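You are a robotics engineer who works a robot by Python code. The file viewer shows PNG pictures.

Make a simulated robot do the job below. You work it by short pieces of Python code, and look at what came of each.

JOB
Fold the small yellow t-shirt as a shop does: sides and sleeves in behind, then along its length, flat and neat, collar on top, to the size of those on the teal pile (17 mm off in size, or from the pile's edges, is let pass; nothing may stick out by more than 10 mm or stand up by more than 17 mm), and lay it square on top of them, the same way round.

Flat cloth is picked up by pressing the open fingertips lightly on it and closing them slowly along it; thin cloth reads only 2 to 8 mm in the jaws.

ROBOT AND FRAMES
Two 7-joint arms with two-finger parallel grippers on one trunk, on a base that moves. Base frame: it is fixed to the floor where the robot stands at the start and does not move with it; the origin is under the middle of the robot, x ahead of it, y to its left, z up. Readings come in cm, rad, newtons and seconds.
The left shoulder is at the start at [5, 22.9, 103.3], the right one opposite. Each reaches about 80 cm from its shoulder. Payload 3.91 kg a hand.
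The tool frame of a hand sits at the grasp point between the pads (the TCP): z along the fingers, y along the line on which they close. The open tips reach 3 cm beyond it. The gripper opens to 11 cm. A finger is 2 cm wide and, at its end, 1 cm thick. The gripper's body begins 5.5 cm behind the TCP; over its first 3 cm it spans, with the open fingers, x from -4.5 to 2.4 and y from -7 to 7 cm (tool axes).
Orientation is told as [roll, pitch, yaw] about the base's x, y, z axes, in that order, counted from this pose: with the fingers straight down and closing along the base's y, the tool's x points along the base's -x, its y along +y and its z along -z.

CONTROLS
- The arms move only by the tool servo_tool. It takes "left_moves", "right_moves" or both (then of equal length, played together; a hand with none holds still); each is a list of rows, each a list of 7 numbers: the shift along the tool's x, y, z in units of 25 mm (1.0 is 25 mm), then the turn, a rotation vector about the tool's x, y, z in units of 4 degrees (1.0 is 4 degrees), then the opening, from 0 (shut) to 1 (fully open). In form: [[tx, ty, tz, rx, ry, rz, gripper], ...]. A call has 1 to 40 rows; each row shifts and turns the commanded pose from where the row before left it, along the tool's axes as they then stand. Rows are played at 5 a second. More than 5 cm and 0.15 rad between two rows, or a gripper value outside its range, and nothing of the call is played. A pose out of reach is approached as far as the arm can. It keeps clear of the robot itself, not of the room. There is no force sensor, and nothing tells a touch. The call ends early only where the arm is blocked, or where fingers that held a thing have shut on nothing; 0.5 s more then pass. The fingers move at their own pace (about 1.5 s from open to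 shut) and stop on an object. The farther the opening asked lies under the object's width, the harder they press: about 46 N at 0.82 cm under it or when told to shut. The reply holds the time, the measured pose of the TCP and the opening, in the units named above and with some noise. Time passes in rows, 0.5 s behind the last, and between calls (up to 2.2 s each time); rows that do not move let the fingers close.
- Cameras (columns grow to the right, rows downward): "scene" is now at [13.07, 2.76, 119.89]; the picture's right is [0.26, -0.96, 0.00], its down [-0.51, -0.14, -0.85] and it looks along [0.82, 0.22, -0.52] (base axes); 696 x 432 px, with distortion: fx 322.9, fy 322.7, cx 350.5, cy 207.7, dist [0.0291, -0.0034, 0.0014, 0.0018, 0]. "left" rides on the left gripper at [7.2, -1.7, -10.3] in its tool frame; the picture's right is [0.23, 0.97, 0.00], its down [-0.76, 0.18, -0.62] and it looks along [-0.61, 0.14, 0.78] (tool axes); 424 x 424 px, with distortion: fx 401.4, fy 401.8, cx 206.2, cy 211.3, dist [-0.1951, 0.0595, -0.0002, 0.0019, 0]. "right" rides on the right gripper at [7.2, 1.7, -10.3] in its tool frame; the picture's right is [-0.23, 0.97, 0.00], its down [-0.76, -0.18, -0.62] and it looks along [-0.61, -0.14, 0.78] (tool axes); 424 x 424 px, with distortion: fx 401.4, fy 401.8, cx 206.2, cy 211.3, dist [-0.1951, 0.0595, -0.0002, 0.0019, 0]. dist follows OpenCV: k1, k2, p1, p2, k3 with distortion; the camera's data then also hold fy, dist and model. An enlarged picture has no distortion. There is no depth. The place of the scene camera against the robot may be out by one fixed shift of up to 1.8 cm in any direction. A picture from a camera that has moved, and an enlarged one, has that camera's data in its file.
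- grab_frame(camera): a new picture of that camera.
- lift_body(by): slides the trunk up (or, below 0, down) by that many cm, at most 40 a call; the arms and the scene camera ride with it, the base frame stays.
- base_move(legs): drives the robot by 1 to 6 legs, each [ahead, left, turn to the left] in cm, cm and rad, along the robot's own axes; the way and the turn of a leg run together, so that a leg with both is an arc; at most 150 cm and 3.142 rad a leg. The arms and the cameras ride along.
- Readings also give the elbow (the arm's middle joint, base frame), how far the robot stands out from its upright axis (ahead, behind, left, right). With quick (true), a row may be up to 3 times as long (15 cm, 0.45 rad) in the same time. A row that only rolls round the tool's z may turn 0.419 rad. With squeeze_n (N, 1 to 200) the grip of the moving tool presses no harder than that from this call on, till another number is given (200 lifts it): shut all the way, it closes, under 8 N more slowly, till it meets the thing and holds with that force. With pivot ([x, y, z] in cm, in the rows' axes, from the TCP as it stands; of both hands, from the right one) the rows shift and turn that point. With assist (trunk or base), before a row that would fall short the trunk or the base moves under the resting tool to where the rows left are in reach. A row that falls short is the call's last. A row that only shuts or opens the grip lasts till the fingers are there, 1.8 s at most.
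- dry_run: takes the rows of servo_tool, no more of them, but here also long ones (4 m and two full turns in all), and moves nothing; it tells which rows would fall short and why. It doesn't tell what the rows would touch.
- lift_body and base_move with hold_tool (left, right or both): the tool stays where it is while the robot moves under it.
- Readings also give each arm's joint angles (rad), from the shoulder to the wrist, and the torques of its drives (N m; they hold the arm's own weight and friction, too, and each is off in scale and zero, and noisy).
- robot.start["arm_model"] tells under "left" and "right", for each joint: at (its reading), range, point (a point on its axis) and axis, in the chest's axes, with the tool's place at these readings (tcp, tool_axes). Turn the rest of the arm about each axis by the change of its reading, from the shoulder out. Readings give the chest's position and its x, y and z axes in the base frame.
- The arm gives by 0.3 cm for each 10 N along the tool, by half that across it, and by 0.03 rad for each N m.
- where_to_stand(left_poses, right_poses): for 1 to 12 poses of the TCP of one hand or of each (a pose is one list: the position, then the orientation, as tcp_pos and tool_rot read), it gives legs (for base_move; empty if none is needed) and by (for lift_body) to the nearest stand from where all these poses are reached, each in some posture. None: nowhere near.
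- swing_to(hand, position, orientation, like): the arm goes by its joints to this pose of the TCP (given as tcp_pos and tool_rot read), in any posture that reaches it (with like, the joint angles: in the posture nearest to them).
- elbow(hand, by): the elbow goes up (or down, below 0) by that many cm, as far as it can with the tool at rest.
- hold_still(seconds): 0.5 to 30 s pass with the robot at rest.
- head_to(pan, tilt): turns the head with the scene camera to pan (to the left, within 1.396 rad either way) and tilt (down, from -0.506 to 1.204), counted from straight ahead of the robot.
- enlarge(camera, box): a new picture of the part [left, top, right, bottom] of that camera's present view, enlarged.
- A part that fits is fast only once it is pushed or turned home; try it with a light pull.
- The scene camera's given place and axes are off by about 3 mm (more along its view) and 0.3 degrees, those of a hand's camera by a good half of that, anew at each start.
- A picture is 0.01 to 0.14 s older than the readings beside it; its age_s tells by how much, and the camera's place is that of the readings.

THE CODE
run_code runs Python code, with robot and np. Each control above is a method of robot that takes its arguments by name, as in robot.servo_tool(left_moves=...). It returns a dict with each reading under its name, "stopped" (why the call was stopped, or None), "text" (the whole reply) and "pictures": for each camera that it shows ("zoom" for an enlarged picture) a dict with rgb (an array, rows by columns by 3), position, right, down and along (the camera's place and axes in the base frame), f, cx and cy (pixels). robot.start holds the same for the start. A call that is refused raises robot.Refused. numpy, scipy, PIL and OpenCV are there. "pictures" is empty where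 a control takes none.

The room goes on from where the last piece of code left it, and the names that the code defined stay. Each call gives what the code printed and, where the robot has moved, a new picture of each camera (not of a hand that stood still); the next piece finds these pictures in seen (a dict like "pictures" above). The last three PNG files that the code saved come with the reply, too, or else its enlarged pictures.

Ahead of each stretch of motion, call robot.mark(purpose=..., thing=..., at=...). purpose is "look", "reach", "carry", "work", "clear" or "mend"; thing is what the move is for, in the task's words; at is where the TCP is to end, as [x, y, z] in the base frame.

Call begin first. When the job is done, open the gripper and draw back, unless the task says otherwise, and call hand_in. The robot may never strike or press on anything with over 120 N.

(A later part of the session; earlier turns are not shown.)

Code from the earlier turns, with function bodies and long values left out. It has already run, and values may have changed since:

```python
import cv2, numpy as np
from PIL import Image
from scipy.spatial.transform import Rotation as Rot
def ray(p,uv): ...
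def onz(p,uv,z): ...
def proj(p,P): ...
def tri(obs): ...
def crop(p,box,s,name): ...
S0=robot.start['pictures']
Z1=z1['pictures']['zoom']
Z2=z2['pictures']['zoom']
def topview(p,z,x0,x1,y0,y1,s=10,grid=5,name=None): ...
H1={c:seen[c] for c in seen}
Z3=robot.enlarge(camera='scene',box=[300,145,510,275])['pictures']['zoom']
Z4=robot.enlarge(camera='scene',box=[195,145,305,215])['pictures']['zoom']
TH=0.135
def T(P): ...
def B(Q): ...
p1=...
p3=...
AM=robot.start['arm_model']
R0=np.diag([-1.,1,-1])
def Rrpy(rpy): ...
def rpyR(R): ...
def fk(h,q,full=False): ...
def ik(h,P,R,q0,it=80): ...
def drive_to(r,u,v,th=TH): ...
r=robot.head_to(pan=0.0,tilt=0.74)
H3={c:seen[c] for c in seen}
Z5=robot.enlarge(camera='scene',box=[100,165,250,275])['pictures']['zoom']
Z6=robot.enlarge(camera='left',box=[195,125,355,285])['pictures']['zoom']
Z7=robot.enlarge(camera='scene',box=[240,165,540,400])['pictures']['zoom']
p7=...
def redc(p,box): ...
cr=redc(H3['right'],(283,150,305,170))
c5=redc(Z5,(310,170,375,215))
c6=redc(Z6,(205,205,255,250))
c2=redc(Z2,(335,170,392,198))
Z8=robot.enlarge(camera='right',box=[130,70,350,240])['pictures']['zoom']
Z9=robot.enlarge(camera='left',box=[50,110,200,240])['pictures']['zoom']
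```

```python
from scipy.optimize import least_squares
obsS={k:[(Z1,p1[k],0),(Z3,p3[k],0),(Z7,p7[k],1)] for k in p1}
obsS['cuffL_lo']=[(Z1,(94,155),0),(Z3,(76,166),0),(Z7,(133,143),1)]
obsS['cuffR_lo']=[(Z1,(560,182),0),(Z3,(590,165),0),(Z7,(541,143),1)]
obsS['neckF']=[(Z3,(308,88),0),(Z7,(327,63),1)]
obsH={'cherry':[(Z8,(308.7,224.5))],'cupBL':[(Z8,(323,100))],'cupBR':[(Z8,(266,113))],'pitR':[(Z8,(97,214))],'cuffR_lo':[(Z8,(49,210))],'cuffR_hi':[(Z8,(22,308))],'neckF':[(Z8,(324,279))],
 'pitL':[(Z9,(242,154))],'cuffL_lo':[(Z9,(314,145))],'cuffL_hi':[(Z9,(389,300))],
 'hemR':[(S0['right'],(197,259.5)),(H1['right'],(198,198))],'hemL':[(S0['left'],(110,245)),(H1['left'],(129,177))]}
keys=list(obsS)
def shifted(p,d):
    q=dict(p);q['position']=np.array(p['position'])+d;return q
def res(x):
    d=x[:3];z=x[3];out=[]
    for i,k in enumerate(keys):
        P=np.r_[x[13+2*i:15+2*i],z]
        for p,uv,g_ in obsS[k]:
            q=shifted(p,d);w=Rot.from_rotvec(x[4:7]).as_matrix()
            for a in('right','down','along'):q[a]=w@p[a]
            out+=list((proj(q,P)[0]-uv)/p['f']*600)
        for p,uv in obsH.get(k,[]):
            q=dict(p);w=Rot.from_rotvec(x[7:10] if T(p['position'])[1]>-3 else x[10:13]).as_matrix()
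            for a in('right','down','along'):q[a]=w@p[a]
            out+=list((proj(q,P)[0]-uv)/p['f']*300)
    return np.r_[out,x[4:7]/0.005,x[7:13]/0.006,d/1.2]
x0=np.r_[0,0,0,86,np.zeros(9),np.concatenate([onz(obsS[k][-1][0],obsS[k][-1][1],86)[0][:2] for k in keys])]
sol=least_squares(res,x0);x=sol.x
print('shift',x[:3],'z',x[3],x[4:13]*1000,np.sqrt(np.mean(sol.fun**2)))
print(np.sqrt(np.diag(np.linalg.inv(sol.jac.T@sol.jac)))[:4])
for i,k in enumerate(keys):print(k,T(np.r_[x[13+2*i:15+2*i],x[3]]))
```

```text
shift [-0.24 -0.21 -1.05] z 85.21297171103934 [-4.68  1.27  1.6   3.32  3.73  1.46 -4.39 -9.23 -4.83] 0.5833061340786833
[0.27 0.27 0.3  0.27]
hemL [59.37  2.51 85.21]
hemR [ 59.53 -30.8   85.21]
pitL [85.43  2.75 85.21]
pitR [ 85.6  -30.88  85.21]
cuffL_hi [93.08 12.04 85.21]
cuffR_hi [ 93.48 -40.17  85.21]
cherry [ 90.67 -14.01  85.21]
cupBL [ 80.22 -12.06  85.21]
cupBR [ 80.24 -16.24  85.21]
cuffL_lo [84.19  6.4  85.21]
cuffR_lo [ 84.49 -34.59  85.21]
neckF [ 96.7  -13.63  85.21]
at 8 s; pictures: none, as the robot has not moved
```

```python
DS=x[:3].copy();WS=Rot.from_rotvec(x[4:7]).as_matrix();WL=Rot.from_rotvec(x[7:10]).as_matrix()
def cs(p):
    q=shifted(p,DS)
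    for a in('right','down','along'):q[a]=WS@p[a]
    return q
Z6c=dict(Z6)
for a in('right','down','along'):Z6c[a]=WL@Z6[a]
for n,o in {'cherry':[(Z5,c5),(Z6,c6),(Z2,c2)],'neckR':[(Z5,(524,37)),(Z6,(86,369)),(Z4,(521,66))],'neckL':[(Z5,(340,40)),(Z6,(240,391)),(Z2,(338,97))],'FR':[(Z5,(486,316)),(Z6,(106,76)),(Z4,(545,291))],'FL':[(Z5,(85,320)),(Z2,(135,243)),(Z4,(111,296))],'BR':[(Z5,(582,55)),(Z6,(33,339)),(Z4,(595,77))],'BR2':[(Z5,(594,60)),(Z4,(605,91))],'BL':[(Z5,(250,60)),(Z6,(311,381)),(Z4,(215,79))],'bFR':[(Z5,(472,366)),(Z6,(129,42)),(Z4,(521,350))],'bFL':[(Z5,(83,355)),(Z2,(118,292)),(Z4,(96,346))],'bBR':[(Z5,(596,102)),(Z4,(604,139))]}.items():
    X,e=tri([((Z6c if p is Z6 else cs(p)),uv) for p,uv in o]);print(n,T(X),np.round(e,1))
def inT(p):
    q=dict(p)
    for a in('position','right','down','along'):q[a]=T(p[a])
    return q
def tv(p,z,u0,u1,v0,v1,s=10,grid=5,name=None): return topview(inT(p),z,u0,u1,v0,v1,s,grid,name)
a=tv(cs(Z5),89.0,75,105,10,40,20,5);b=tv(Z6c,89.0,75,105,10,40,20,5)
Image.fromarray(np.hstack([a,b])).save('a.png')
_=tv(cs(Z7),85.2,55,110,-45,20,14,5,'b.png')
```

```text
cherry [88.24 25.59 88.36] [2.2 1.4 0.9]
neckR [101.39  20.8   88.03] [1.3 1.3 0.2]
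neckL [100.92  30.82  88.07] [1.3 4.  5.1]
FR [80.35 15.99 88.62] [1.3 0.9 0.6]
FL [80.31 33.42 88.3 ] [2.7 2.1 1.5]
BR [98.99 16.77 88.65] [1.  1.  0.1]
BR2 [100.27  16.66  87.31] [1.1 1.3]
BL [98.37 34.59 88.74] [3.5 2.7 1.3]
bFR [79.4  17.03 86.37] [2.6 1.8 1. ]
bFL [80.26 34.61 85.93] [3.9 2.7 1.7]
bBR [99.03 16.71 85.34] [0.5 0.6]
at 8 s; pictures: a.png, b.png
```

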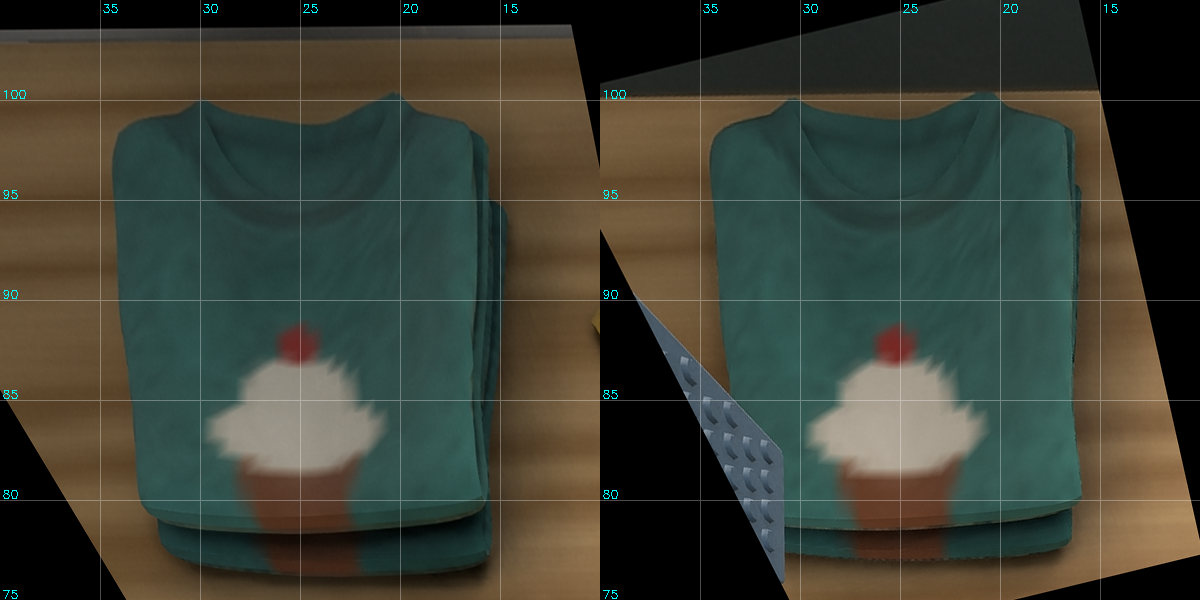

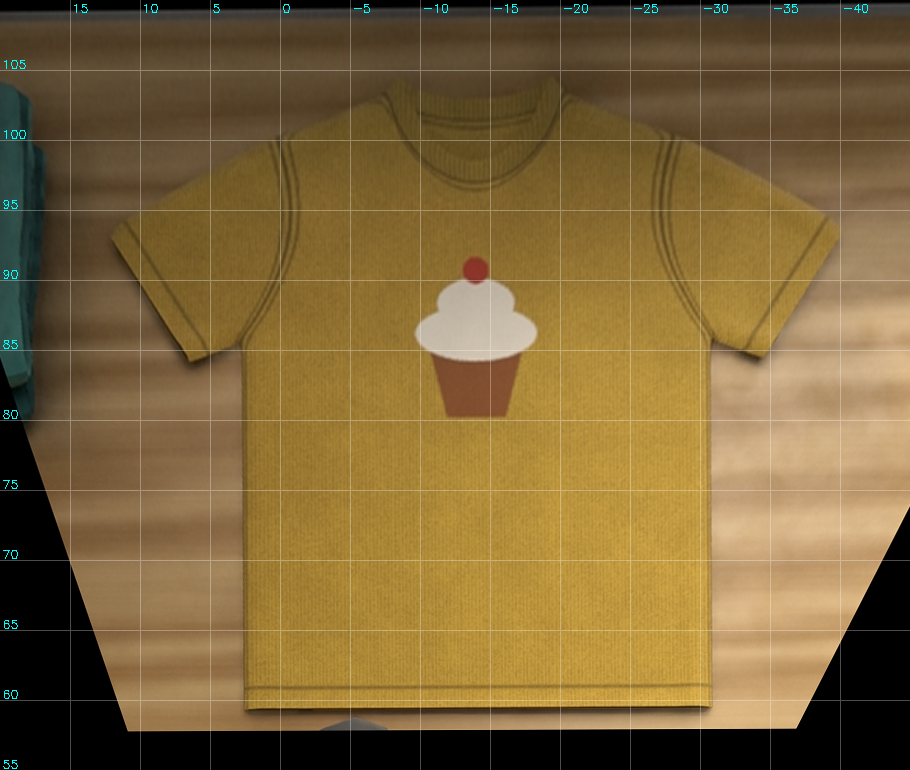

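```python
from scipy.spatial.transform import Slerp
from scipy.interpolate import PchipInterpolator
RT=Rot.from_euler('z',TH).as_matrix()
def ori(tilt=0,roll=0,yaw=0):
    # table frame: yaw first, then tilt (fingers forward, about v), then roll (fingers to the left, about u); degrees
    return RT@Rot.from_euler('x',roll,degrees=True).as_matrix()@Rot.from_euler('y',-tilt,degrees=True).as_matrix()@Rot.from_euler('z',yaw,degrees=True).as_matrix()@R0
def pose(u,v,z,tilt=0,roll=0,yaw=0):
    R=ori(tilt,roll,yaw);return B([u,v,z])-3*R[:,2],R   # u,v,z: middle of the finger tips
def meas(r,h): return np.array(r[h+'_tcp_pos']),Rrpy(r[h+'_tool_rot'])
def par(P,R):
    e=Rot.from_matrix(RT.T@R@R0.T).as_euler('zyx',degrees=True)
    return np.r_[T(P+3*R[:,2]),-e[1],e[2],e[0]]
def state(r,h): return np.r_[par(*meas(r,h)),r[h+'_opening']]
def path(keys,ns):
    K=np.array(keys,float);t=np.r_[0,np.cumsum(ns)]
    tt=np.r_[-1,t,t[-1]+1];KK=np.vstack([K[0],K,K[-1]])
    return PchipInterpolator(tt,KK)(np.arange(1,t[-1]+1))
def rows_from(P,R,W):
    out=[]
    for w in W:
        P2,R2=pose(*w[:6]);d=R.T@(P2-P);a=Rot.from_matrix(R.T@R2).as_rotvec()
        out.append([*map(float,d/2.5),*map(float,np.degrees(a)/4),float(np.clip(w[6]/11.0,0,1))]);P,R=P2,R2
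    return out
CMD={h:state(r,h) for h in('left','right')}
def mk(W):
    return {h+'_moves':rows_from(*pose(*CMD[h][:6]),W[h]) for h in W}
def go(W,**kw):
    global r
    r=robot.servo_tool(**mk(W),**kw)
    for h in W: CMD[h]=np.array(W[h][-1])
    rep();return r
def rep():
    print('t',r['clock'],'stopped',r['stopped'])
    for h in('left','right'):
        s=state(r,h);print(h,s,'dev',(s-CMD[h])[:6],'tq',np.array(r[h+'_joint torques']))
def dry(W): print(robot.dry_run(**mk(W))['text'])
def chk(h,W,ch=None,q0=None,base=None):
    cp=np.array(r['chest position'],float) if base is None else B([base[0],base[1],r['chest position'][2]])
    if ch is not None: cp[2]=ch
    q=np.array(r[h+'_joint angles']) if q0 is None else q0;out=[]
    sh=np.array(AM[h]['point'][1])
    for w in W:
        P,R=pose(*w[:6]);Pc=RT.T@(P-cp);Rc=RT.T@R
        q,e,er,el=ik(h,Pc,Rc,q);out.append([np.linalg.norm(Pc-19*Rc[:,2]-sh),e,*q])
    return np.array(out)
print(CMD)
for ch in (108,112,117.3):
    print(ch)
    print(chk('left',[[99.5,-5.1,85.5,30,0,0],[99.5,-14,103,30,-25,0],[99.5,1,86,30,-30,0],[99.5,-20,103,30,-30,0]],ch))
    print(chk('right',[[61.3,-5.1,85,0,0,0],[61.3,-14,103,0,-25,0],[61.3,1,86,0,-30,0]],ch))
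```

```text
{'left': array([ 63.29,   7.82, 120.51,  -0.11,  -0.29,   0.46,  11.02]), 'right': array([ 63.66, -21.6 , 124.52,  -0.52,   0.29,  -0.06,  11.02])}
108
[[56.02  0.01  1.75  0.04 -2.09  0.96 -1.58  0.95 -2.13]
 [57.55  0.02  1.89  0.02 -1.79  0.82 -1.31  0.98 -2.21]
 [52.6   0.01  1.64  0.48 -1.88  1.2  -1.39  0.61 -2.31]
 [59.21  0.    1.85 -0.14 -1.75  0.63 -1.28  0.94 -2.22]]
[[35.65  0.01  2.25 -0.03 -2.16  2.03 -1.04  0.82 -1.5 ]
 [38.91  0.    2.56  0.1  -1.99  1.89 -0.72  1.59 -1.77]
 [49.43  0.88  1.77 -0.37 -1.82  1.39 -1.25  1.81 -1.42]]
112
[[56.41  0.    1.67  0.02 -2.11  0.92 -1.62  0.89 -2.1 ]
 [56.83  0.02  1.84  0.04 -1.82  0.89 -1.35  0.91 -2.16]
 [53.17  0.01  1.56  0.46 -1.89  1.16 -1.41  0.55 -2.33]
 [58.57  0.    1.8  -0.11 -1.79  0.71 -1.32  0.87 -2.17]]
[[35.99  0.    2.18 -0.1  -2.23  2.01 -1.14  0.74 -1.44]
 [37.55  0.    2.51  0.07 -2.03  1.95 -0.77  1.48 -1.72]
 [49.83  0.92  1.62 -0.37 -1.83  1.37 -1.38  1.82 -1.4 ]]
117.3
[[57.35  0.01  1.57 -0.02 -2.14  0.84 -1.66  0.82 -2.09]
 [56.31  0.02  1.76  0.05 -1.86  0.93 -1.42  0.82 -2.11]
 [54.36  0.01  1.46  0.42 -1.9   1.08 -1.41  0.47 -2.39]
 [58.13  0.    1.72 -0.1  -1.83  0.76 -1.38  0.77 -2.12]]
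[[37.1   0.01  2.07 -0.18 -2.33  1.97 -1.28  0.65 -1.34]
 [36.36  0.    2.43  0.01 -2.1   2.   -0.84  1.35 -1.65]
 [50.84  0.96  1.43 -0.37 -1.86  1.31 -1.56  1.83 -1.41]]
at 8 s; pictures: none, as the robot has not moved
```

```python
WL_=path([CMD['left'],[90,-2,99,24,0,0,6],[99.2,-5.1,89.5,30,0,0,5]],[11,6])
WR_=path([CMD['right'],[62,-9,100,0,0,0,6],[61.4,-5.1,89,0,0,0,5]],[11,6])
full={'left':np.vstack([WL_,[[99.2,-5.1,85.5,30,0,0,5],[99.2,-16,103,30,-22,0,0],[99.2,-8,91,30,-30,0,0],[99.2,1,86.3,30,-30,0,0]]]),'right':np.vstack([WR_,[[61.4,-5.1,85,0,0,0,5],[61.4,-16,102.5,0,-22,0,0],[61.4,-8,90.5,0,-30,0,0],[61.4,1,85.8,0,-30,0,0]]])}
dry(full)
```

```text
every row is in reach
at 8 s; pictures: scene
```

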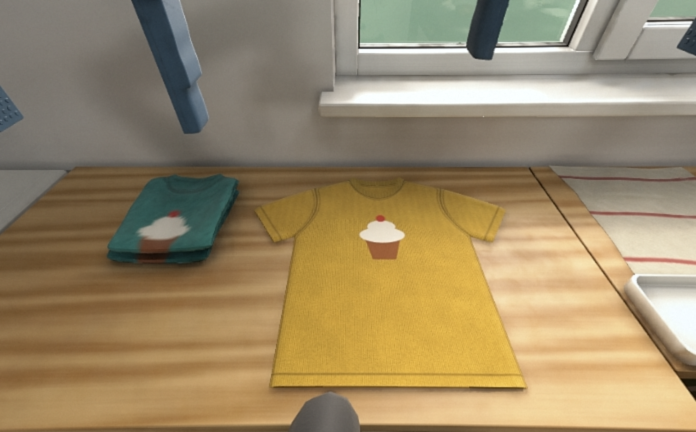

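```python
def mark(p,thing,w): robot.mark(purpose=p,thing=thing,at=[float(a) for a in pose(*w[:6])[0]])
mark('reach','left side of the yellow t-shirt',[99.2,-5.1,85.5,30,0,0])
go({'left':WL_,'right':WR_});
```

```text
t 12.1 stopped None
left [99.15 -5.13 89.47 30.02  0.17  0.13  5.2 ] dev [-0.05 -0.03 -0.03  0.02  0.17  0.13] tq [17.36  0.64  3.02 -2.33 -0.39 -0.17  0.1 ]
right [61.33 -5.06 89.   -0.   -0.17 -0.11  5.03] dev [-0.07  0.04  0.   -0.   -0.17 -0.11] tq [11.28  3.16  3.01 -1.53 -0.1  -0.07  0.07]
at 12 s; pictures: scene, right, left
```

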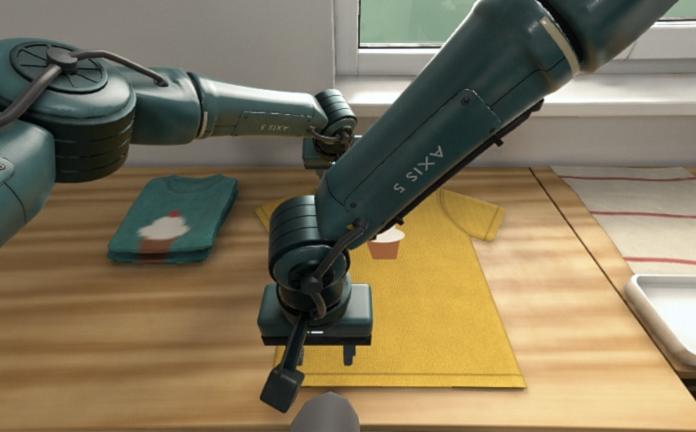

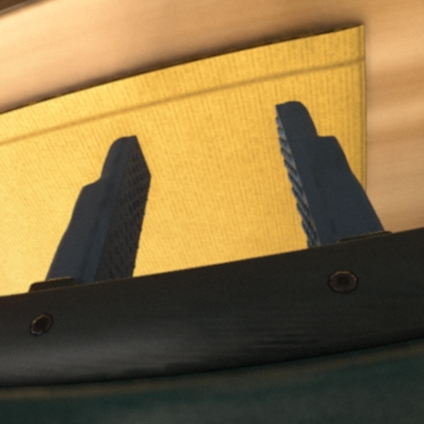

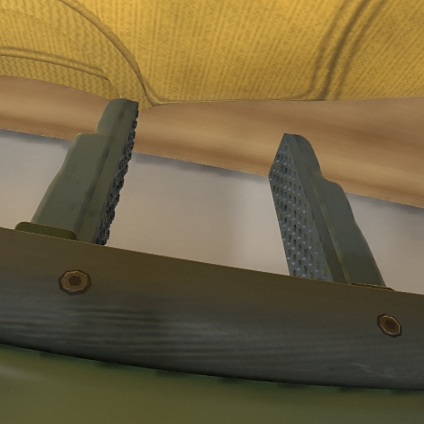

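```python
H4={c:seen[c] for c in seen}
print(T(H4['right']['position']),T(H4['left']['position']))
for z in (84.7,85.2,85.7):
    print(z,'hem corner',T(onz(H4['right'],(363,25),z)[0]),'neck',T(onz(H4['left'],(153,103),z)[0]),'seam',T(onz(H4['left'],(312,99),z)[0]))
print('scene neck/seam',T(onz(cs(Z7),[(273,31),(212,44)],85.2)))
print('hem tri',T(tri([(H4['right'],(363,25)),(H1['left'],(129,177))])[0]))
a=tv(H4['right'],85.2,55,72,-14,6,25,2.5);b=tv(H4['left'],85.2,93,110,-14,6,25,2.5);c=tv(cs(Z7),85.2,55,72,-14,6,25,2.5);d=tv(cs(Z7),85.2,93,110,-14,6,25,2.5)
Image.fromarray(np.vstack([np.hstack([b,d]),np.hstack([a,c])])).save('a.png')
```

```text
[ 54.15  -3.25 102.32] [86.15 -6.86 97.33]
84.7 hem corner [59.37  2.43 84.7 ] neck [103.7   -7.62  84.7 ] seam [100.58  -0.13  84.7 ]
85.2 hem corner [59.22  2.27 85.2 ] neck [103.01  -7.59  85.2 ] seam [100.01  -0.39  85.2 ]
85.7 hem corner [59.08  2.11 85.7 ] neck [102.31  -7.56  85.7 ] seam [99.44 -0.66 85.7 ]
scene neck/seam [[102.72  -7.5   85.2 ]
 [100.11  -0.18  85.2 ]]
hem tri [59.24  2.27 85.38]
at 12 s; pictures: a.png
```

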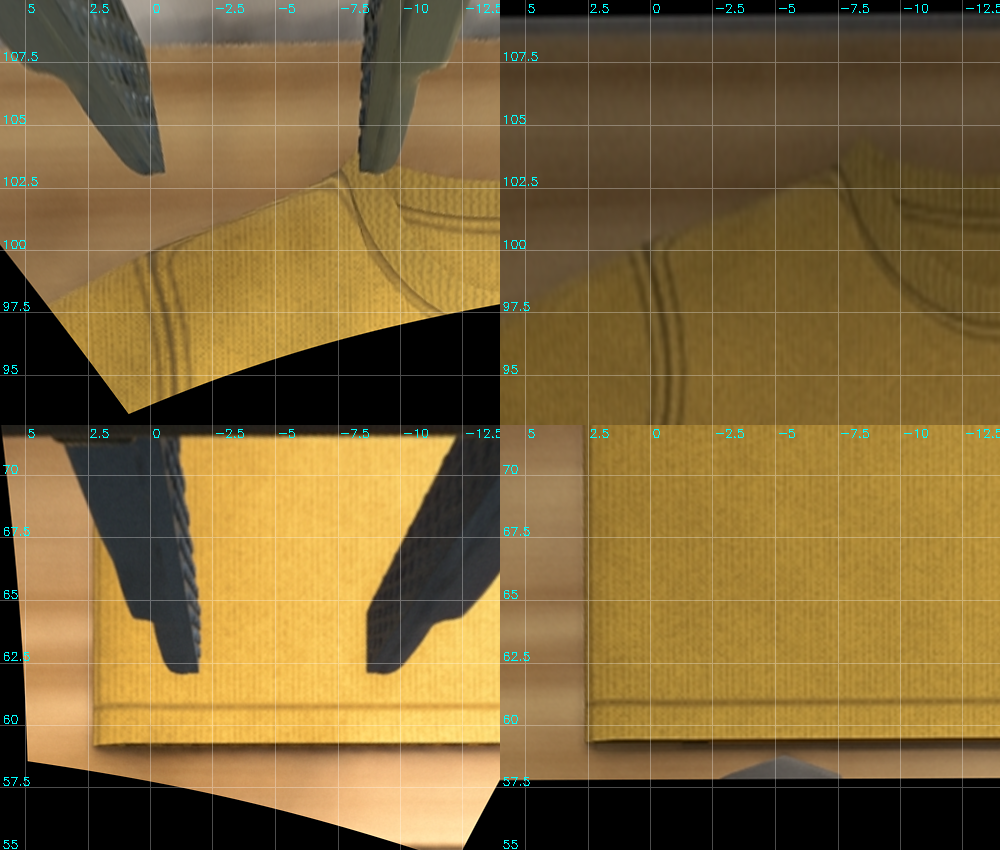

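```python
go({'left':path([CMD['left'],[100,-5.1,86.2,30,0,0,5],[100,-5.1,85.5,30,0,0,5]],[3,3]),'right':path([CMD['right'],[61.3,-5.1,85.7,0,0,0,5],[61.3,-5.1,85.0,0,0,0,5]],[3,3])});
```

```text
t 13.9 stopped None
left [99.95 -5.15 85.63 30.08  0.17  0.13  4.9 ] dev [-0.05 -0.05  0.13  0.08  0.17  0.13] tq [16.33  0.16  2.13 -1.44 -0.12 -0.06  0.05]
right [61.22 -5.01 85.21 -0.   -0.11 -0.11  5.03] dev [-0.08  0.09  0.21 -0.   -0.11 -0.11] tq [10.18  1.61  2.72 -0.82 -0.07 -0.11  0.06]
at 14 s; pictures: scene, right, left
```

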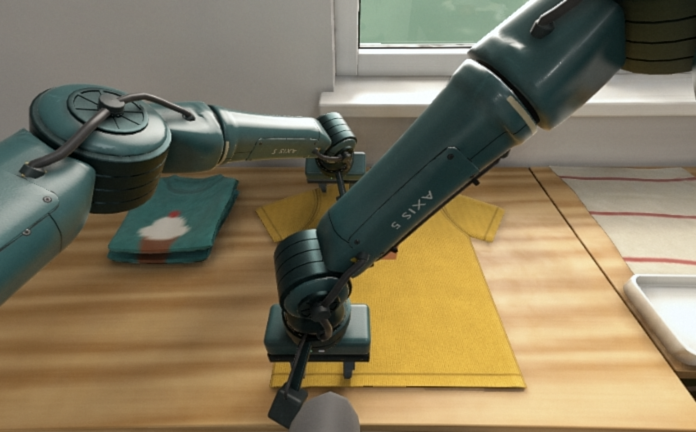

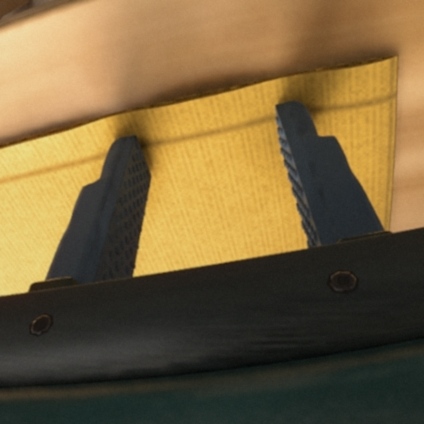

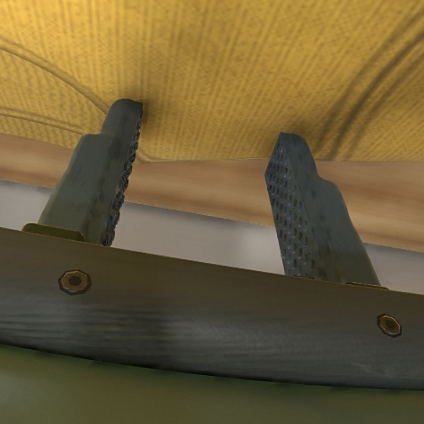

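```python
def closing(h,o0,n=8,hold=1):
    W=np.tile(CMD[h],(n+hold,1));W[:n,6]=np.r_[np.linspace(o0,1.3,n)[1:],0];W[n:,6]=0;return W
mark('work','pinch the yellow t-shirt on its left fold line',CMD['left'])
go({h:closing(h,5) for h in CMD});
```

```text
t 22.1 stopped None
left [99.9  -5.17 85.64 30.08 -0.03  0.13  0.48] dev [-0.1  -0.07  0.14  0.08 -0.03  0.13] tq [15.51  0.18  2.04 -2.35 -0.13  0.13  0.02]
right [61.27 -5.04 85.21  0.11 -0.11  0.06  0.44] dev [-0.03  0.06  0.21  0.11 -0.11  0.06] tq [10.18  1.22  2.51 -0.58 -0.07 -0.09  0.08]
at 22 s; pictures: scene, right, left
```

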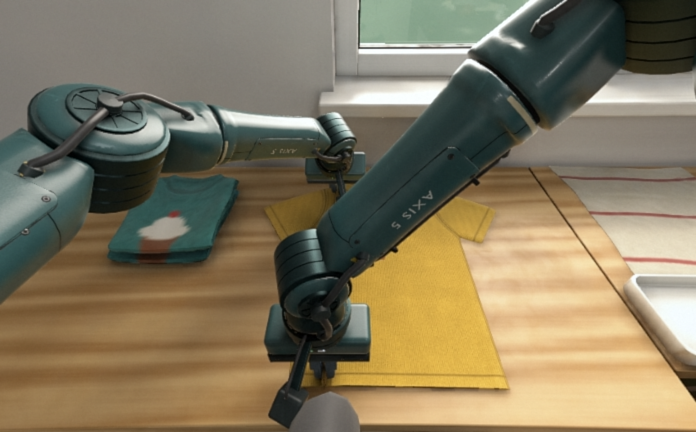

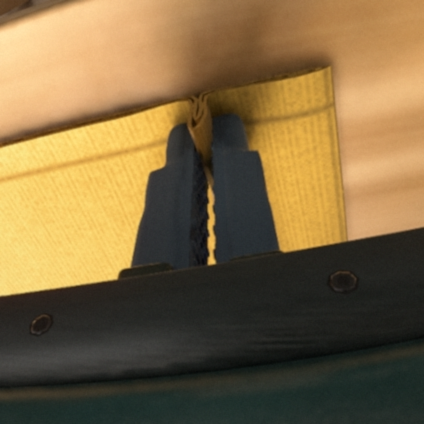

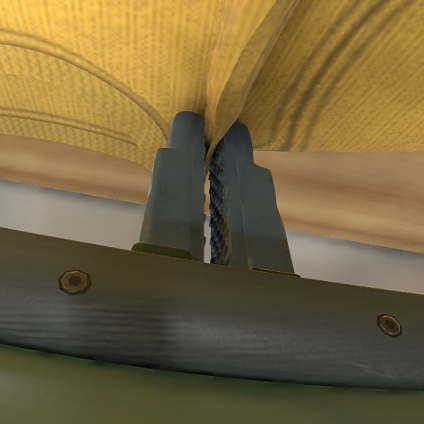

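```python
_=robot.enlarge(camera='right',box=[150,70,260,180])
_=robot.enlarge(camera='scene',box=[270,340,390,400])
```

```text
at 22 s; pictures: 033_zoom.png, 034_zoom.png
```

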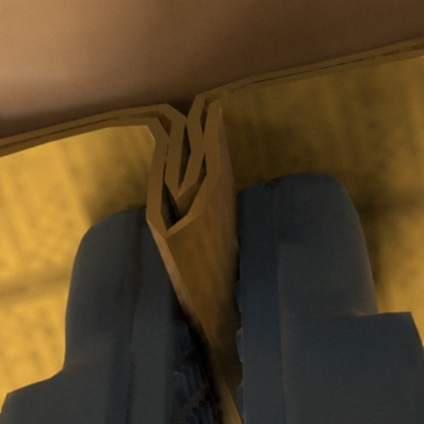

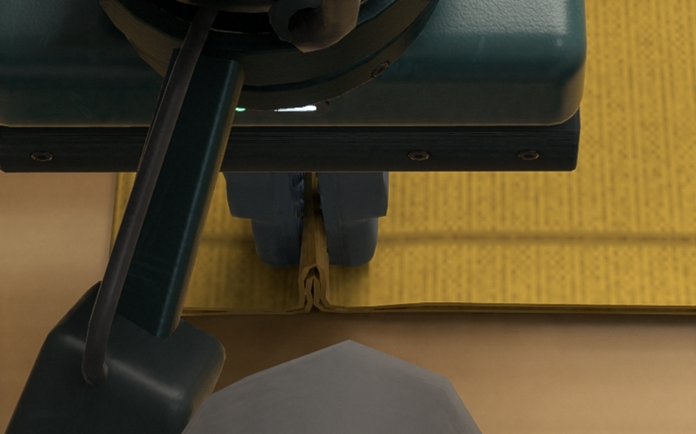

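```python
def both(keys,ns,far,near,uf,un,tf=30):
    # keys: v,z,roll,opening
    return {far:path([CMD[far]]+[[uf,v,z+0.45,tf,ro,0,o] for v,z,ro,o in keys],ns),near:path([CMD[near]]+[[un,v,z,0,ro,0,o] for v,z,ro,o in keys],ns)}
W=both([(-7.5,91,-5,0),(-12.5,99.5,-15,0),(-16,103,-20,0)],[5,5,5],'left','right',100.1,61.2)
mark('work','fold the left side and sleeve of the yellow t-shirt in behind',W['left'][-1])
go(W);
```

```text
t 25.4 stopped None
left [ 99.98 -16.08 103.4   29.91 -19.84   0.17   0.48] dev [-0.12 -0.08 -0.05 -0.09  0.16  0.17] tq [17.9   1.39  3.54 -1.82 -0.18 -0.54  0.07]
right [ 61.15 -15.99 102.96   0.17 -19.88   0.12   0.44] dev [-0.05  0.01 -0.04  0.17  0.12  0.12] tq [10.27  1.98  3.   -2.79  0.04  0.44  0.06]
at 25 s; pictures: scene, right, left
```

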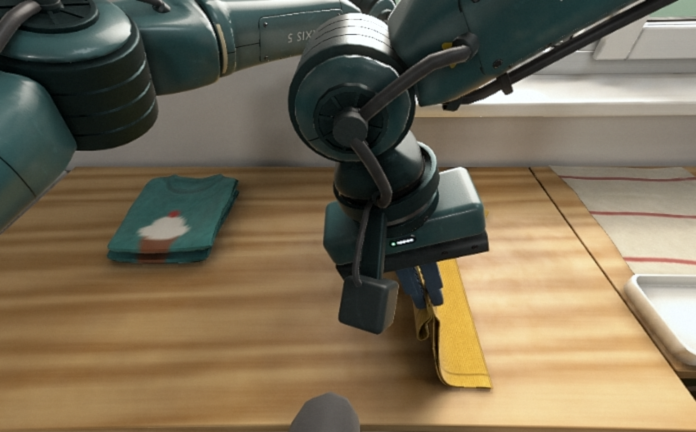

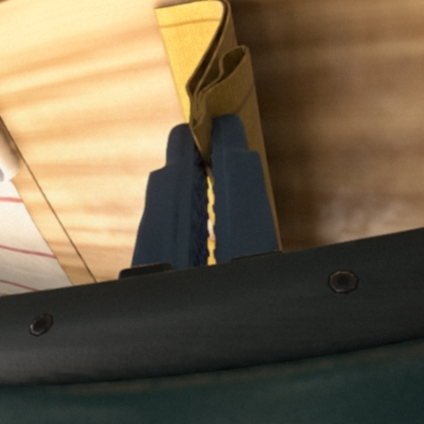

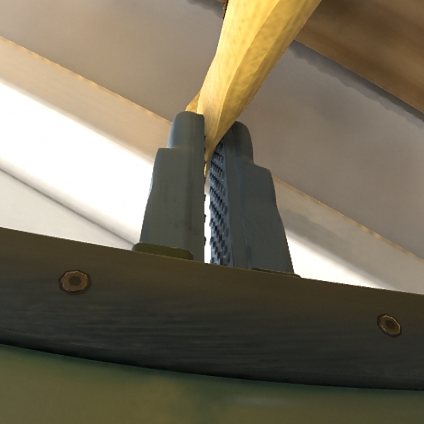

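```python
H5=dict(seen)
_=robot.enlarge(camera='right',box=[140,0,320,260])
_=robot.enlarge(camera='scene',box=[370,250,520,400])
```

```text
at 26 s; pictures: 037_zoom.png, 038_zoom.png
```

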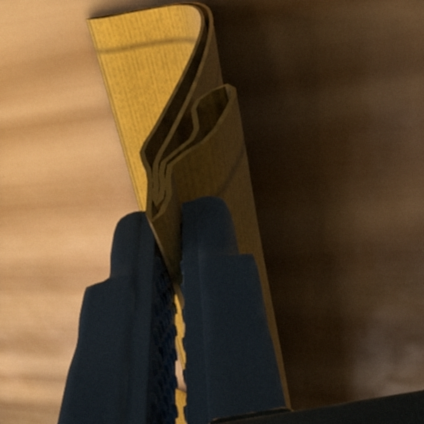

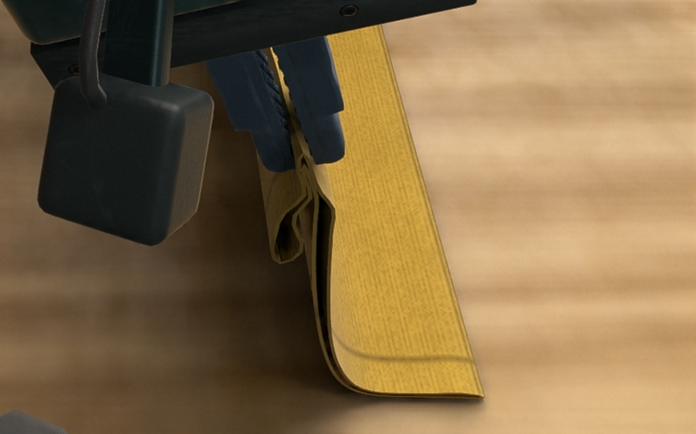

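```python
W=both([(-14.8,100,-22,0),(-11.8,97.2,-25,0),(-8,91.5,-30,0),(-4.8,88.6,-33,0),(-1,86.8,-35,0),(1.5,86.2,-35,0)],[3,4,6,4,4,3],'left','right',100.1,61.2)
t=robot.dry_run(**mk(W))['text'];print(t)
if 'every row' in t: go(W)
```

```text
right hand would fall short: row 23, 24 (row 23: joint 2, 6 at its end (1 is at the shoulder); short by 0.6 cm and 0.0 rad; no clear posture reaches the last pose from here; it does with the base 7.1 cm ahead and 7.1 to the left; it does with the tool turned by [0.157, 0.175, -0.105] rad about the base axes; with assist the robot looks for a place from which the rows are in reach)
at 26 s; pictures: scene
```

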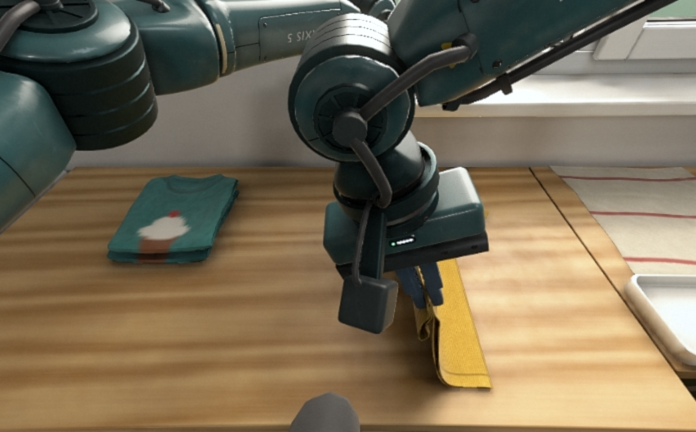

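```python
W=both([(-14.8,100,-22,0),(-11.8,97.2,-24,0),(-8,91.5,-27,0),(-4.8,88.6,-29,0),(-1.3,86.8,-29,0),(1.0,86.1,-29,0)],[3,4,6,4,4,3],'left','right',100.1,61.2)
t=robot.dry_run(**mk(W))['text'];print(t)
if 'every row' in t: go(W)
```

```text
every row is in reach
t 31.3 stopped None
left [ 99.95   1.04  86.52  29.88 -29.11   0.03   0.48] dev [-0.15  0.04 -0.03 -0.12 -0.11  0.03] tq [17.   -0.05  4.64 -0.85  0.03 -0.6   0.07]
right [ 61.17   1.07  86.15   0.13 -28.99  -0.01   0.44] dev [-0.03  0.07  0.05  0.13  0.01 -0.01] tq [10.63 -0.91  4.89 -0.21  0.22  0.33  0.01]
at 31 s; pictures: scene, right, left
```

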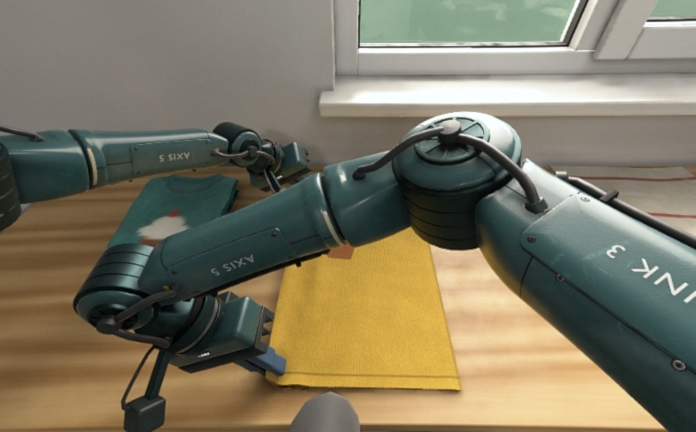

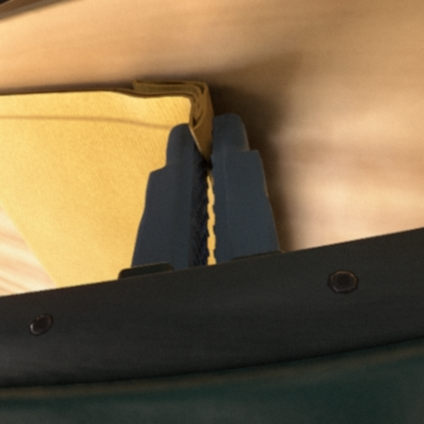

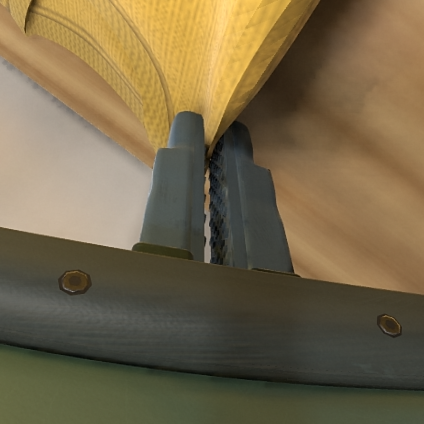

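```python
_=robot.enlarge(camera='right',box=[100,50,250,170])
_=robot.enlarge(camera='scene',box=[255,340,375,410])
```

```text
at 31 s; pictures: 044_zoom.png, 045_zoom.png
```

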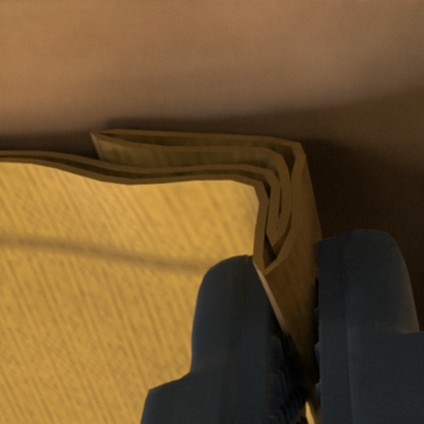

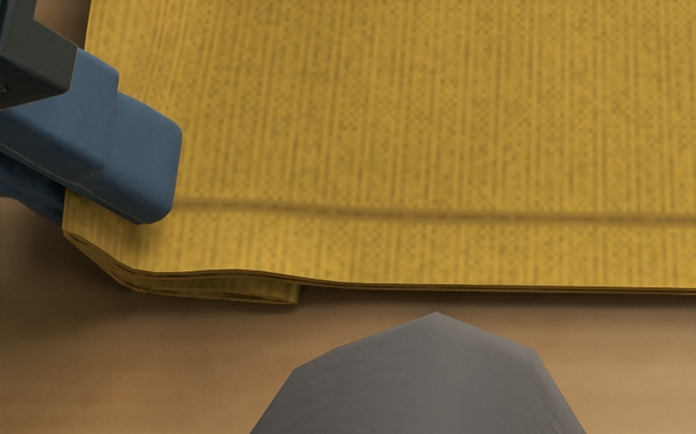

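```python
WL_=path([CMD['left'],[100.1,1.3,86.9,30,-29,0,2.2],[99,3.6,89.8,30,-24,0,2.8],[93,6,97,22,-10,0,4],[78,8,103,8,0,0,5]],[4,4,4,6])
WR_=path([CMD['right'],[61.2,1.3,86.45,0,-28,0,2.2],[61.2,3.4,89.4,0,-20,0,2.8],[63,-4,98,4,-6,0,4],[76,-27,103,16,0,0,5]],[4,4,4,6])
W={'left':WL_,'right':WR_}
t=robot.dry_run(**mk(W))['text'];print(t)
for h in W: print(np.abs(np.array(mk(W)[h+'_moves']))[:,:6].max(0), np.linalg.norm(np.array(mk(W)[h+'_moves'])[:,:3],axis=1).max())
```

```text
every row is in reach
[1.08 0.12 1.09 0.92 0.77 0.47] 1.389040664378106
[1.19 2.12 0.77 1.04 0.68 0.05] 2.4353607899869734
at 31 s; pictures: scene
```

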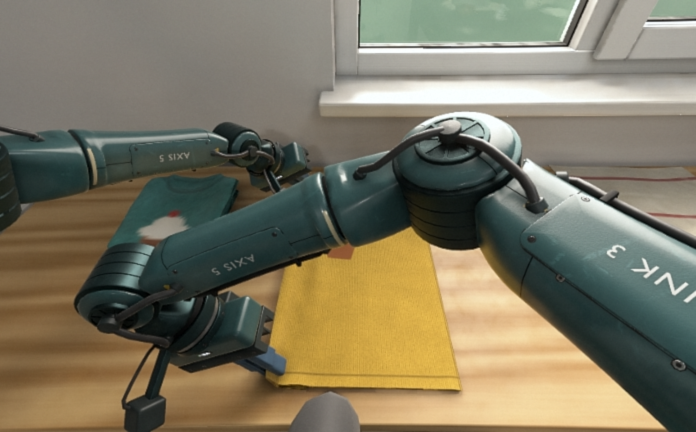

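```python
WL_=path([CMD['left'],[100.1,1.3,86.9,30,-29,0,2.2],[99,3.6,89.8,30,-24,0,2.8],[93,6,97,22,-10,0,4],[74,9,102,6,0,0,5]],[4,4,5,8])
WR_=path([CMD['right'],[61.2,1.3,86.45,0,-28,0,2.2],[61.2,3.4,89.4,0,-20,0,2.8],[63,-4,98,4,-6,0,4],[76,-26,103,16,0,0,5]],[4,4,5,8])
W={'left':WL_,'right':WR_}
mark('clear','yellow t-shirt',WL_[-1])
go(W);
def look(box=[230,160,500,410],z=85.4,rng=(55,110,-40,15),name='a.png'):
    Z=cs(robot.enlarge(camera='scene',box=box)['pictures']['zoom'])
    im=tv(Z,z,*rng,14,5);Image.fromarray(im).save(name);Image.fromarray(Z['rgb']).save('z.png');return Z
Z10=look()
```

```text
t 36.2 stopped None
left [ 73.89   9.   101.96   5.9   -0.01  -0.06   4.96] dev [-0.11 -0.   -0.04 -0.1  -0.01 -0.06] tq [10.58 -2.02  4.76 -2.26 -0.03  0.1  -0.01]
right [ 75.99 -25.95 102.95  15.99   0.05   0.18   4.96] dev [-0.01  0.05 -0.05 -0.01  0.05  0.18] tq [12.01 -1.94  5.4  -0.37 -0.33  0.    0.11]
at 36 s; pictures: scene, right, left, a.png, z.png
```

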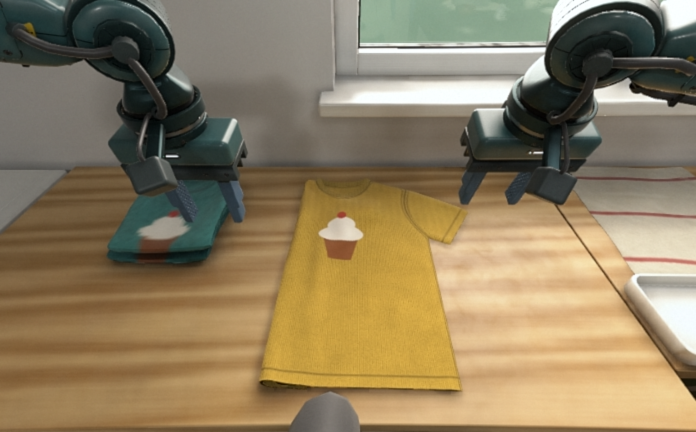

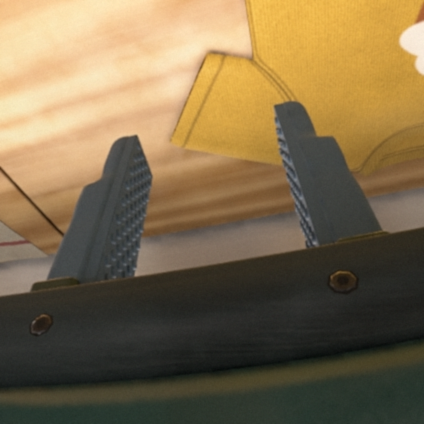

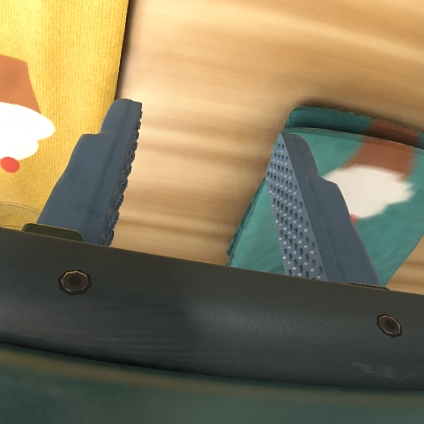

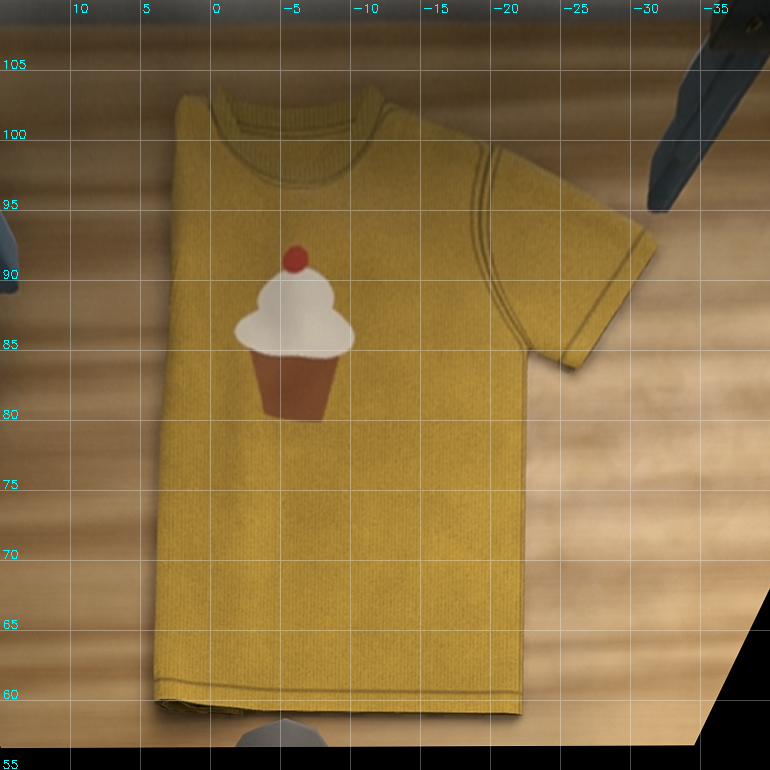

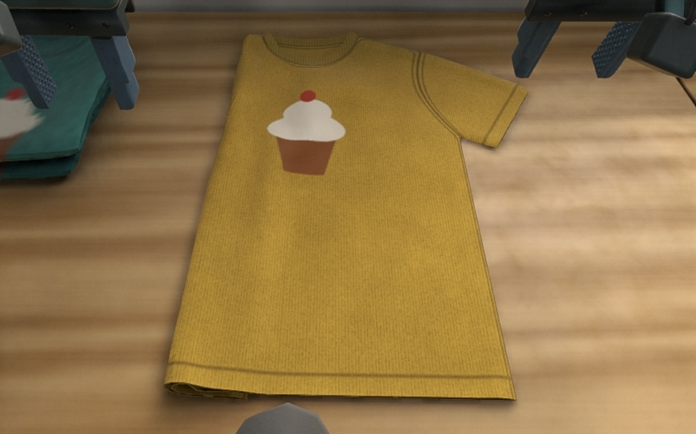

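```python
H6=dict(seen)
Z11=cs(robot.enlarge(camera='scene',box=[285,170,425,275])['pictures']['zoom'])
Z12=cs(robot.enlarge(camera='scene',box=[250,355,340,410])['pictures']['zoom'])
Z13=robot.enlarge(camera='left',box=[0,20,160,240])['pictures']['zoom']
cl=redc(H6['left'],(0,150,25,178));c11=redc(Z11,(270,170,340,215))
X,e=tri([(H6['left'],cl),(Z11,c11)]);print(T(X),e)
```

```text
[90.31 -6.16 86.62] [1.188324990053535, 2.2936883301038598]
at 36 s; pictures: 051_zoom.png, 052_zoom.png, 053_zoom.png
```

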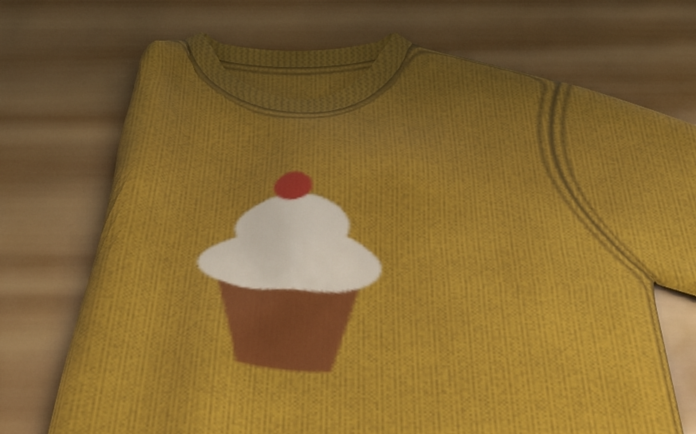

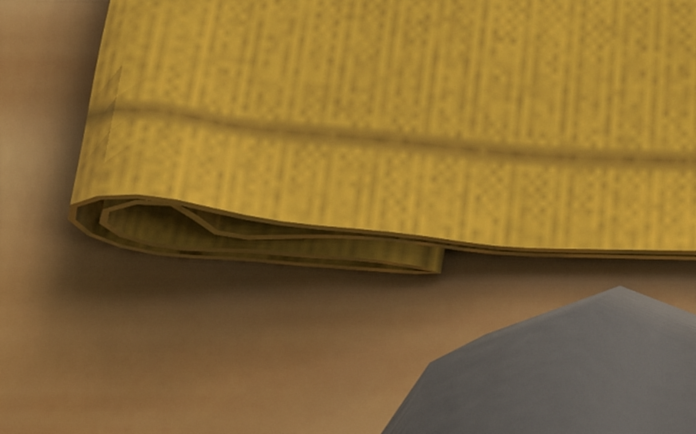

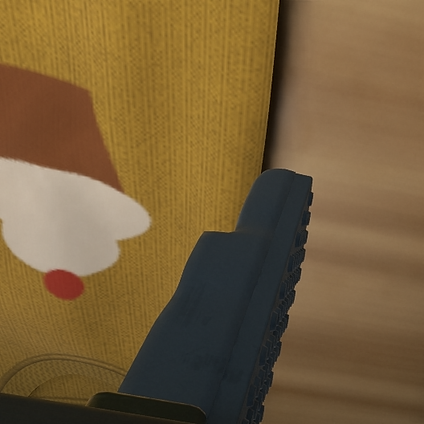

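```python
def shade(p,z,rng,s=20,sig=4,lo=0.8,hi=1.15):
    im=tv(p,z,*rng,s,0).astype(np.float32);g=im[...,0]
    m=((im[...,2]<0.42*im[...,0])&(im[...,1]>0.62*im[...,0])).astype(np.float32)
    b=cv2.GaussianBlur(g*m,(0,0),sig)/(cv2.GaussianBlur(m,(0,0),sig)+1e-6)
    bb=cv2.GaussianBlur(g*m,(0,0),60)/(cv2.GaussianBlur(m,(0,0),60)+1e-6)
    o=np.clip((b/bb-lo)/(hi-lo),0,1)*255*m
    o=cv2.cvtColor(o.astype(np.uint8),cv2.COLOR_GRAY2RGB)
    for gu in range(int(np.ceil(rng[0]/5)*5),rng[1],5): cv2.putText(o,str(gu),(2,int((rng[1]-gu)*s)),0,0.4,(0,255,255),1)
    for gv in range(int(np.ceil(rng[2]/5)*5),rng[3],5): cv2.putText(o,'|'+str(gv),(int((rng[3]-gv)*s),12),0,0.4,(0,255,255),1)
    return o
Image.fromarray(shade(Z10,85.5,(57,106,-28,8),lo=0.88,hi=1.1)).save('a.png')
```

```text
at 36 s; pictures: a.png
```

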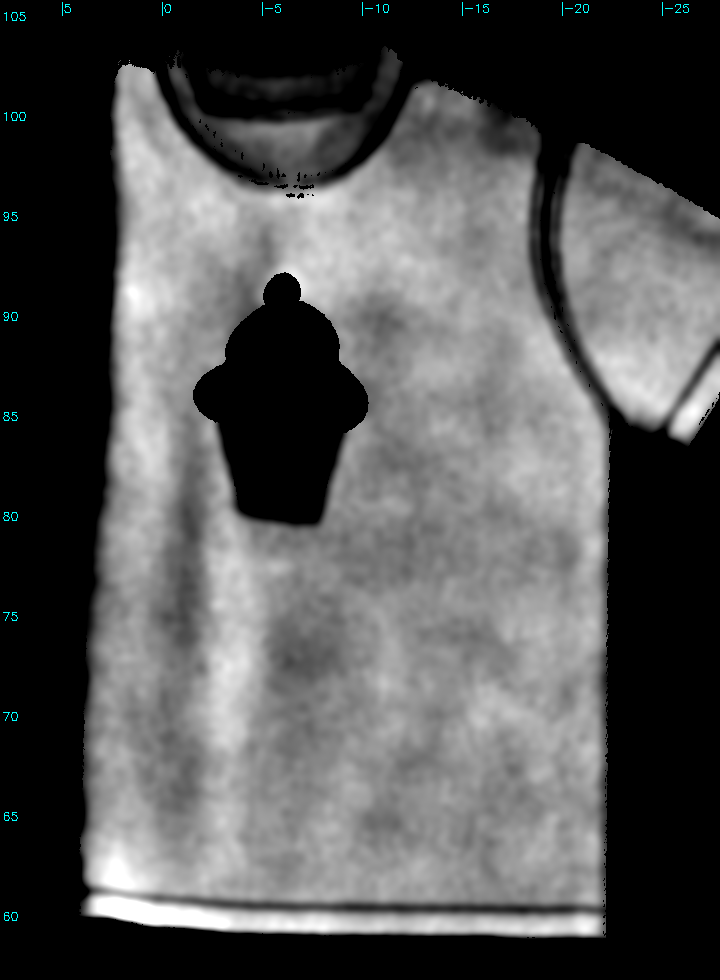

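```python
WR_=path([CMD['right'],[93,-18,94,27,0,-2,5],[99.2,-15.6,87,30,0,-2,5],[99.2,-15.6,85.55,30,0,-2,5]],[8,6,4])
WL_=path([CMD['left'],[63,-9,93,1,0,-2,5],[61.0,-13.9,86.5,0,0,-2,5],[61.0,-13.9,85.05,0,0,-2,5]],[8,6,4])
W={'left':WL_,'right':WR_}
ex=[(3,103,12),(-8,91,26),(-15.5,86,30)]
full={'right':np.vstack([WR_]+[[99.2,v-1,z+.45,30,ro,-2,0] for v,z,ro in ex]),'left':np.vstack([WL_]+[[61,v+1,z,0,ro,-2,0] for v,z,ro in ex])}
dry(full)
t=robot.dry_run(**mk(W))['text'];print(t, r['clock'])
if 'every row' in t:
    mark('reach','right side of the yellow t-shirt',WR_[-1]);go(W)
```

```text
every row is in reach
every row is in reach 36.2
t 40.0 stopped None
left [ 60.91 -13.95  85.19   0.12   0.11  -2.01   4.93] dev [-0.09 -0.05  0.14  0.12  0.11 -0.01] tq [10.23  1.1   3.56 -0.82 -0.01 -0.01  0.02]
right [ 99.21 -15.45  85.57  29.93   0.04  -1.82   4.96] dev [ 0.01  0.15  0.02 -0.07  0.04  0.18] tq [17.15 -0.46  4.27  0.31 -0.35 -0.26  0.11]
at 40 s; pictures: scene, right, left
```

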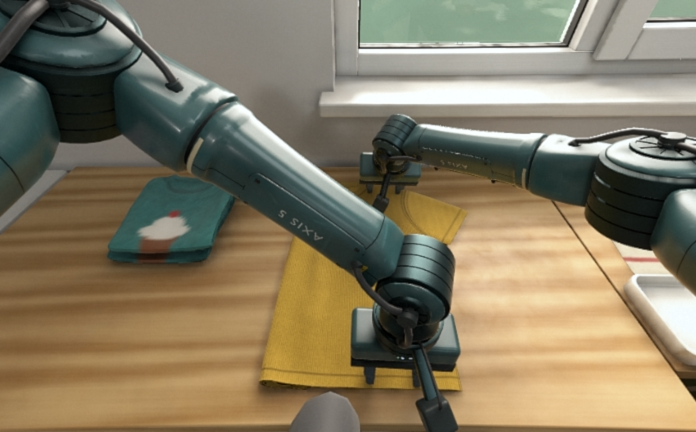

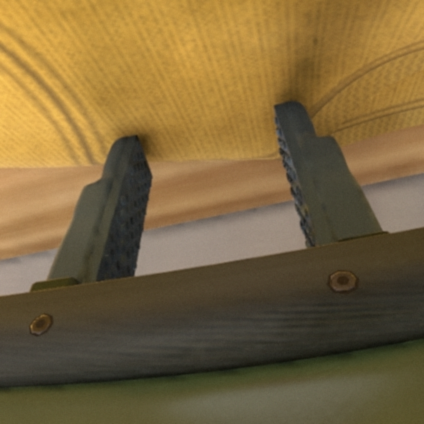

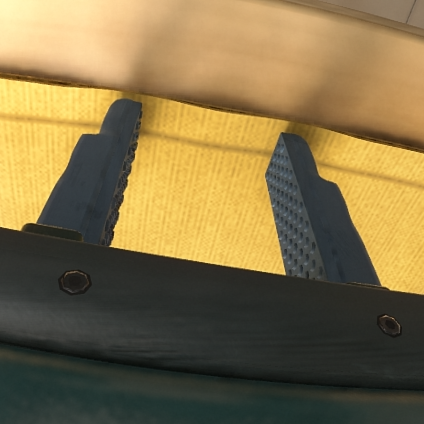

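```python
def pinch(h,shift,dz=0,o0=5,n=12,hold=3):
    w0=CMD[h].copy();W=[]
    w0[2]+=dz;W+=[w0.copy()]*2
    for o in np.linspace(o0,0,n+1)[1:]:
        w=w0.copy();w[6]=o;f=(o0-max(o,0.45))/2
        w[0]+=shift[0]*f;w[1]+=shift[1]*f;W.append(w)
    W+=[W[-1]]*hold
    return np.array(W)
W={'right':pinch('right',(0.035,1),-0.18),'left':pinch('left',(0.035,1),-0.03)}
mark('work','pinch the yellow t-shirt on its right fold line',W['right'][-1])
go(W)
_=robot.enlarge(camera='left',box=[150,60,270,180])
```

```text
t 44.2 stopped None
left [ 60.99 -11.73  85.15  -0.11   0.    -2.12   0.31] dev [-0.09 -0.1   0.13 -0.11  0.   -0.12] tq [ 9.84  0.99  2.59 -0.03  0.17  0.27  0.02]
right [ 99.2  -13.17  85.53  30.21  -0.11  -2.08   0.34] dev [-0.08  0.15  0.16  0.21 -0.11 -0.08] tq [16.15 -1.2   3.68  0.36 -0.14 -0.16  0.09]
at 44 s; pictures: scene, right, left, 059_zoom.png
```

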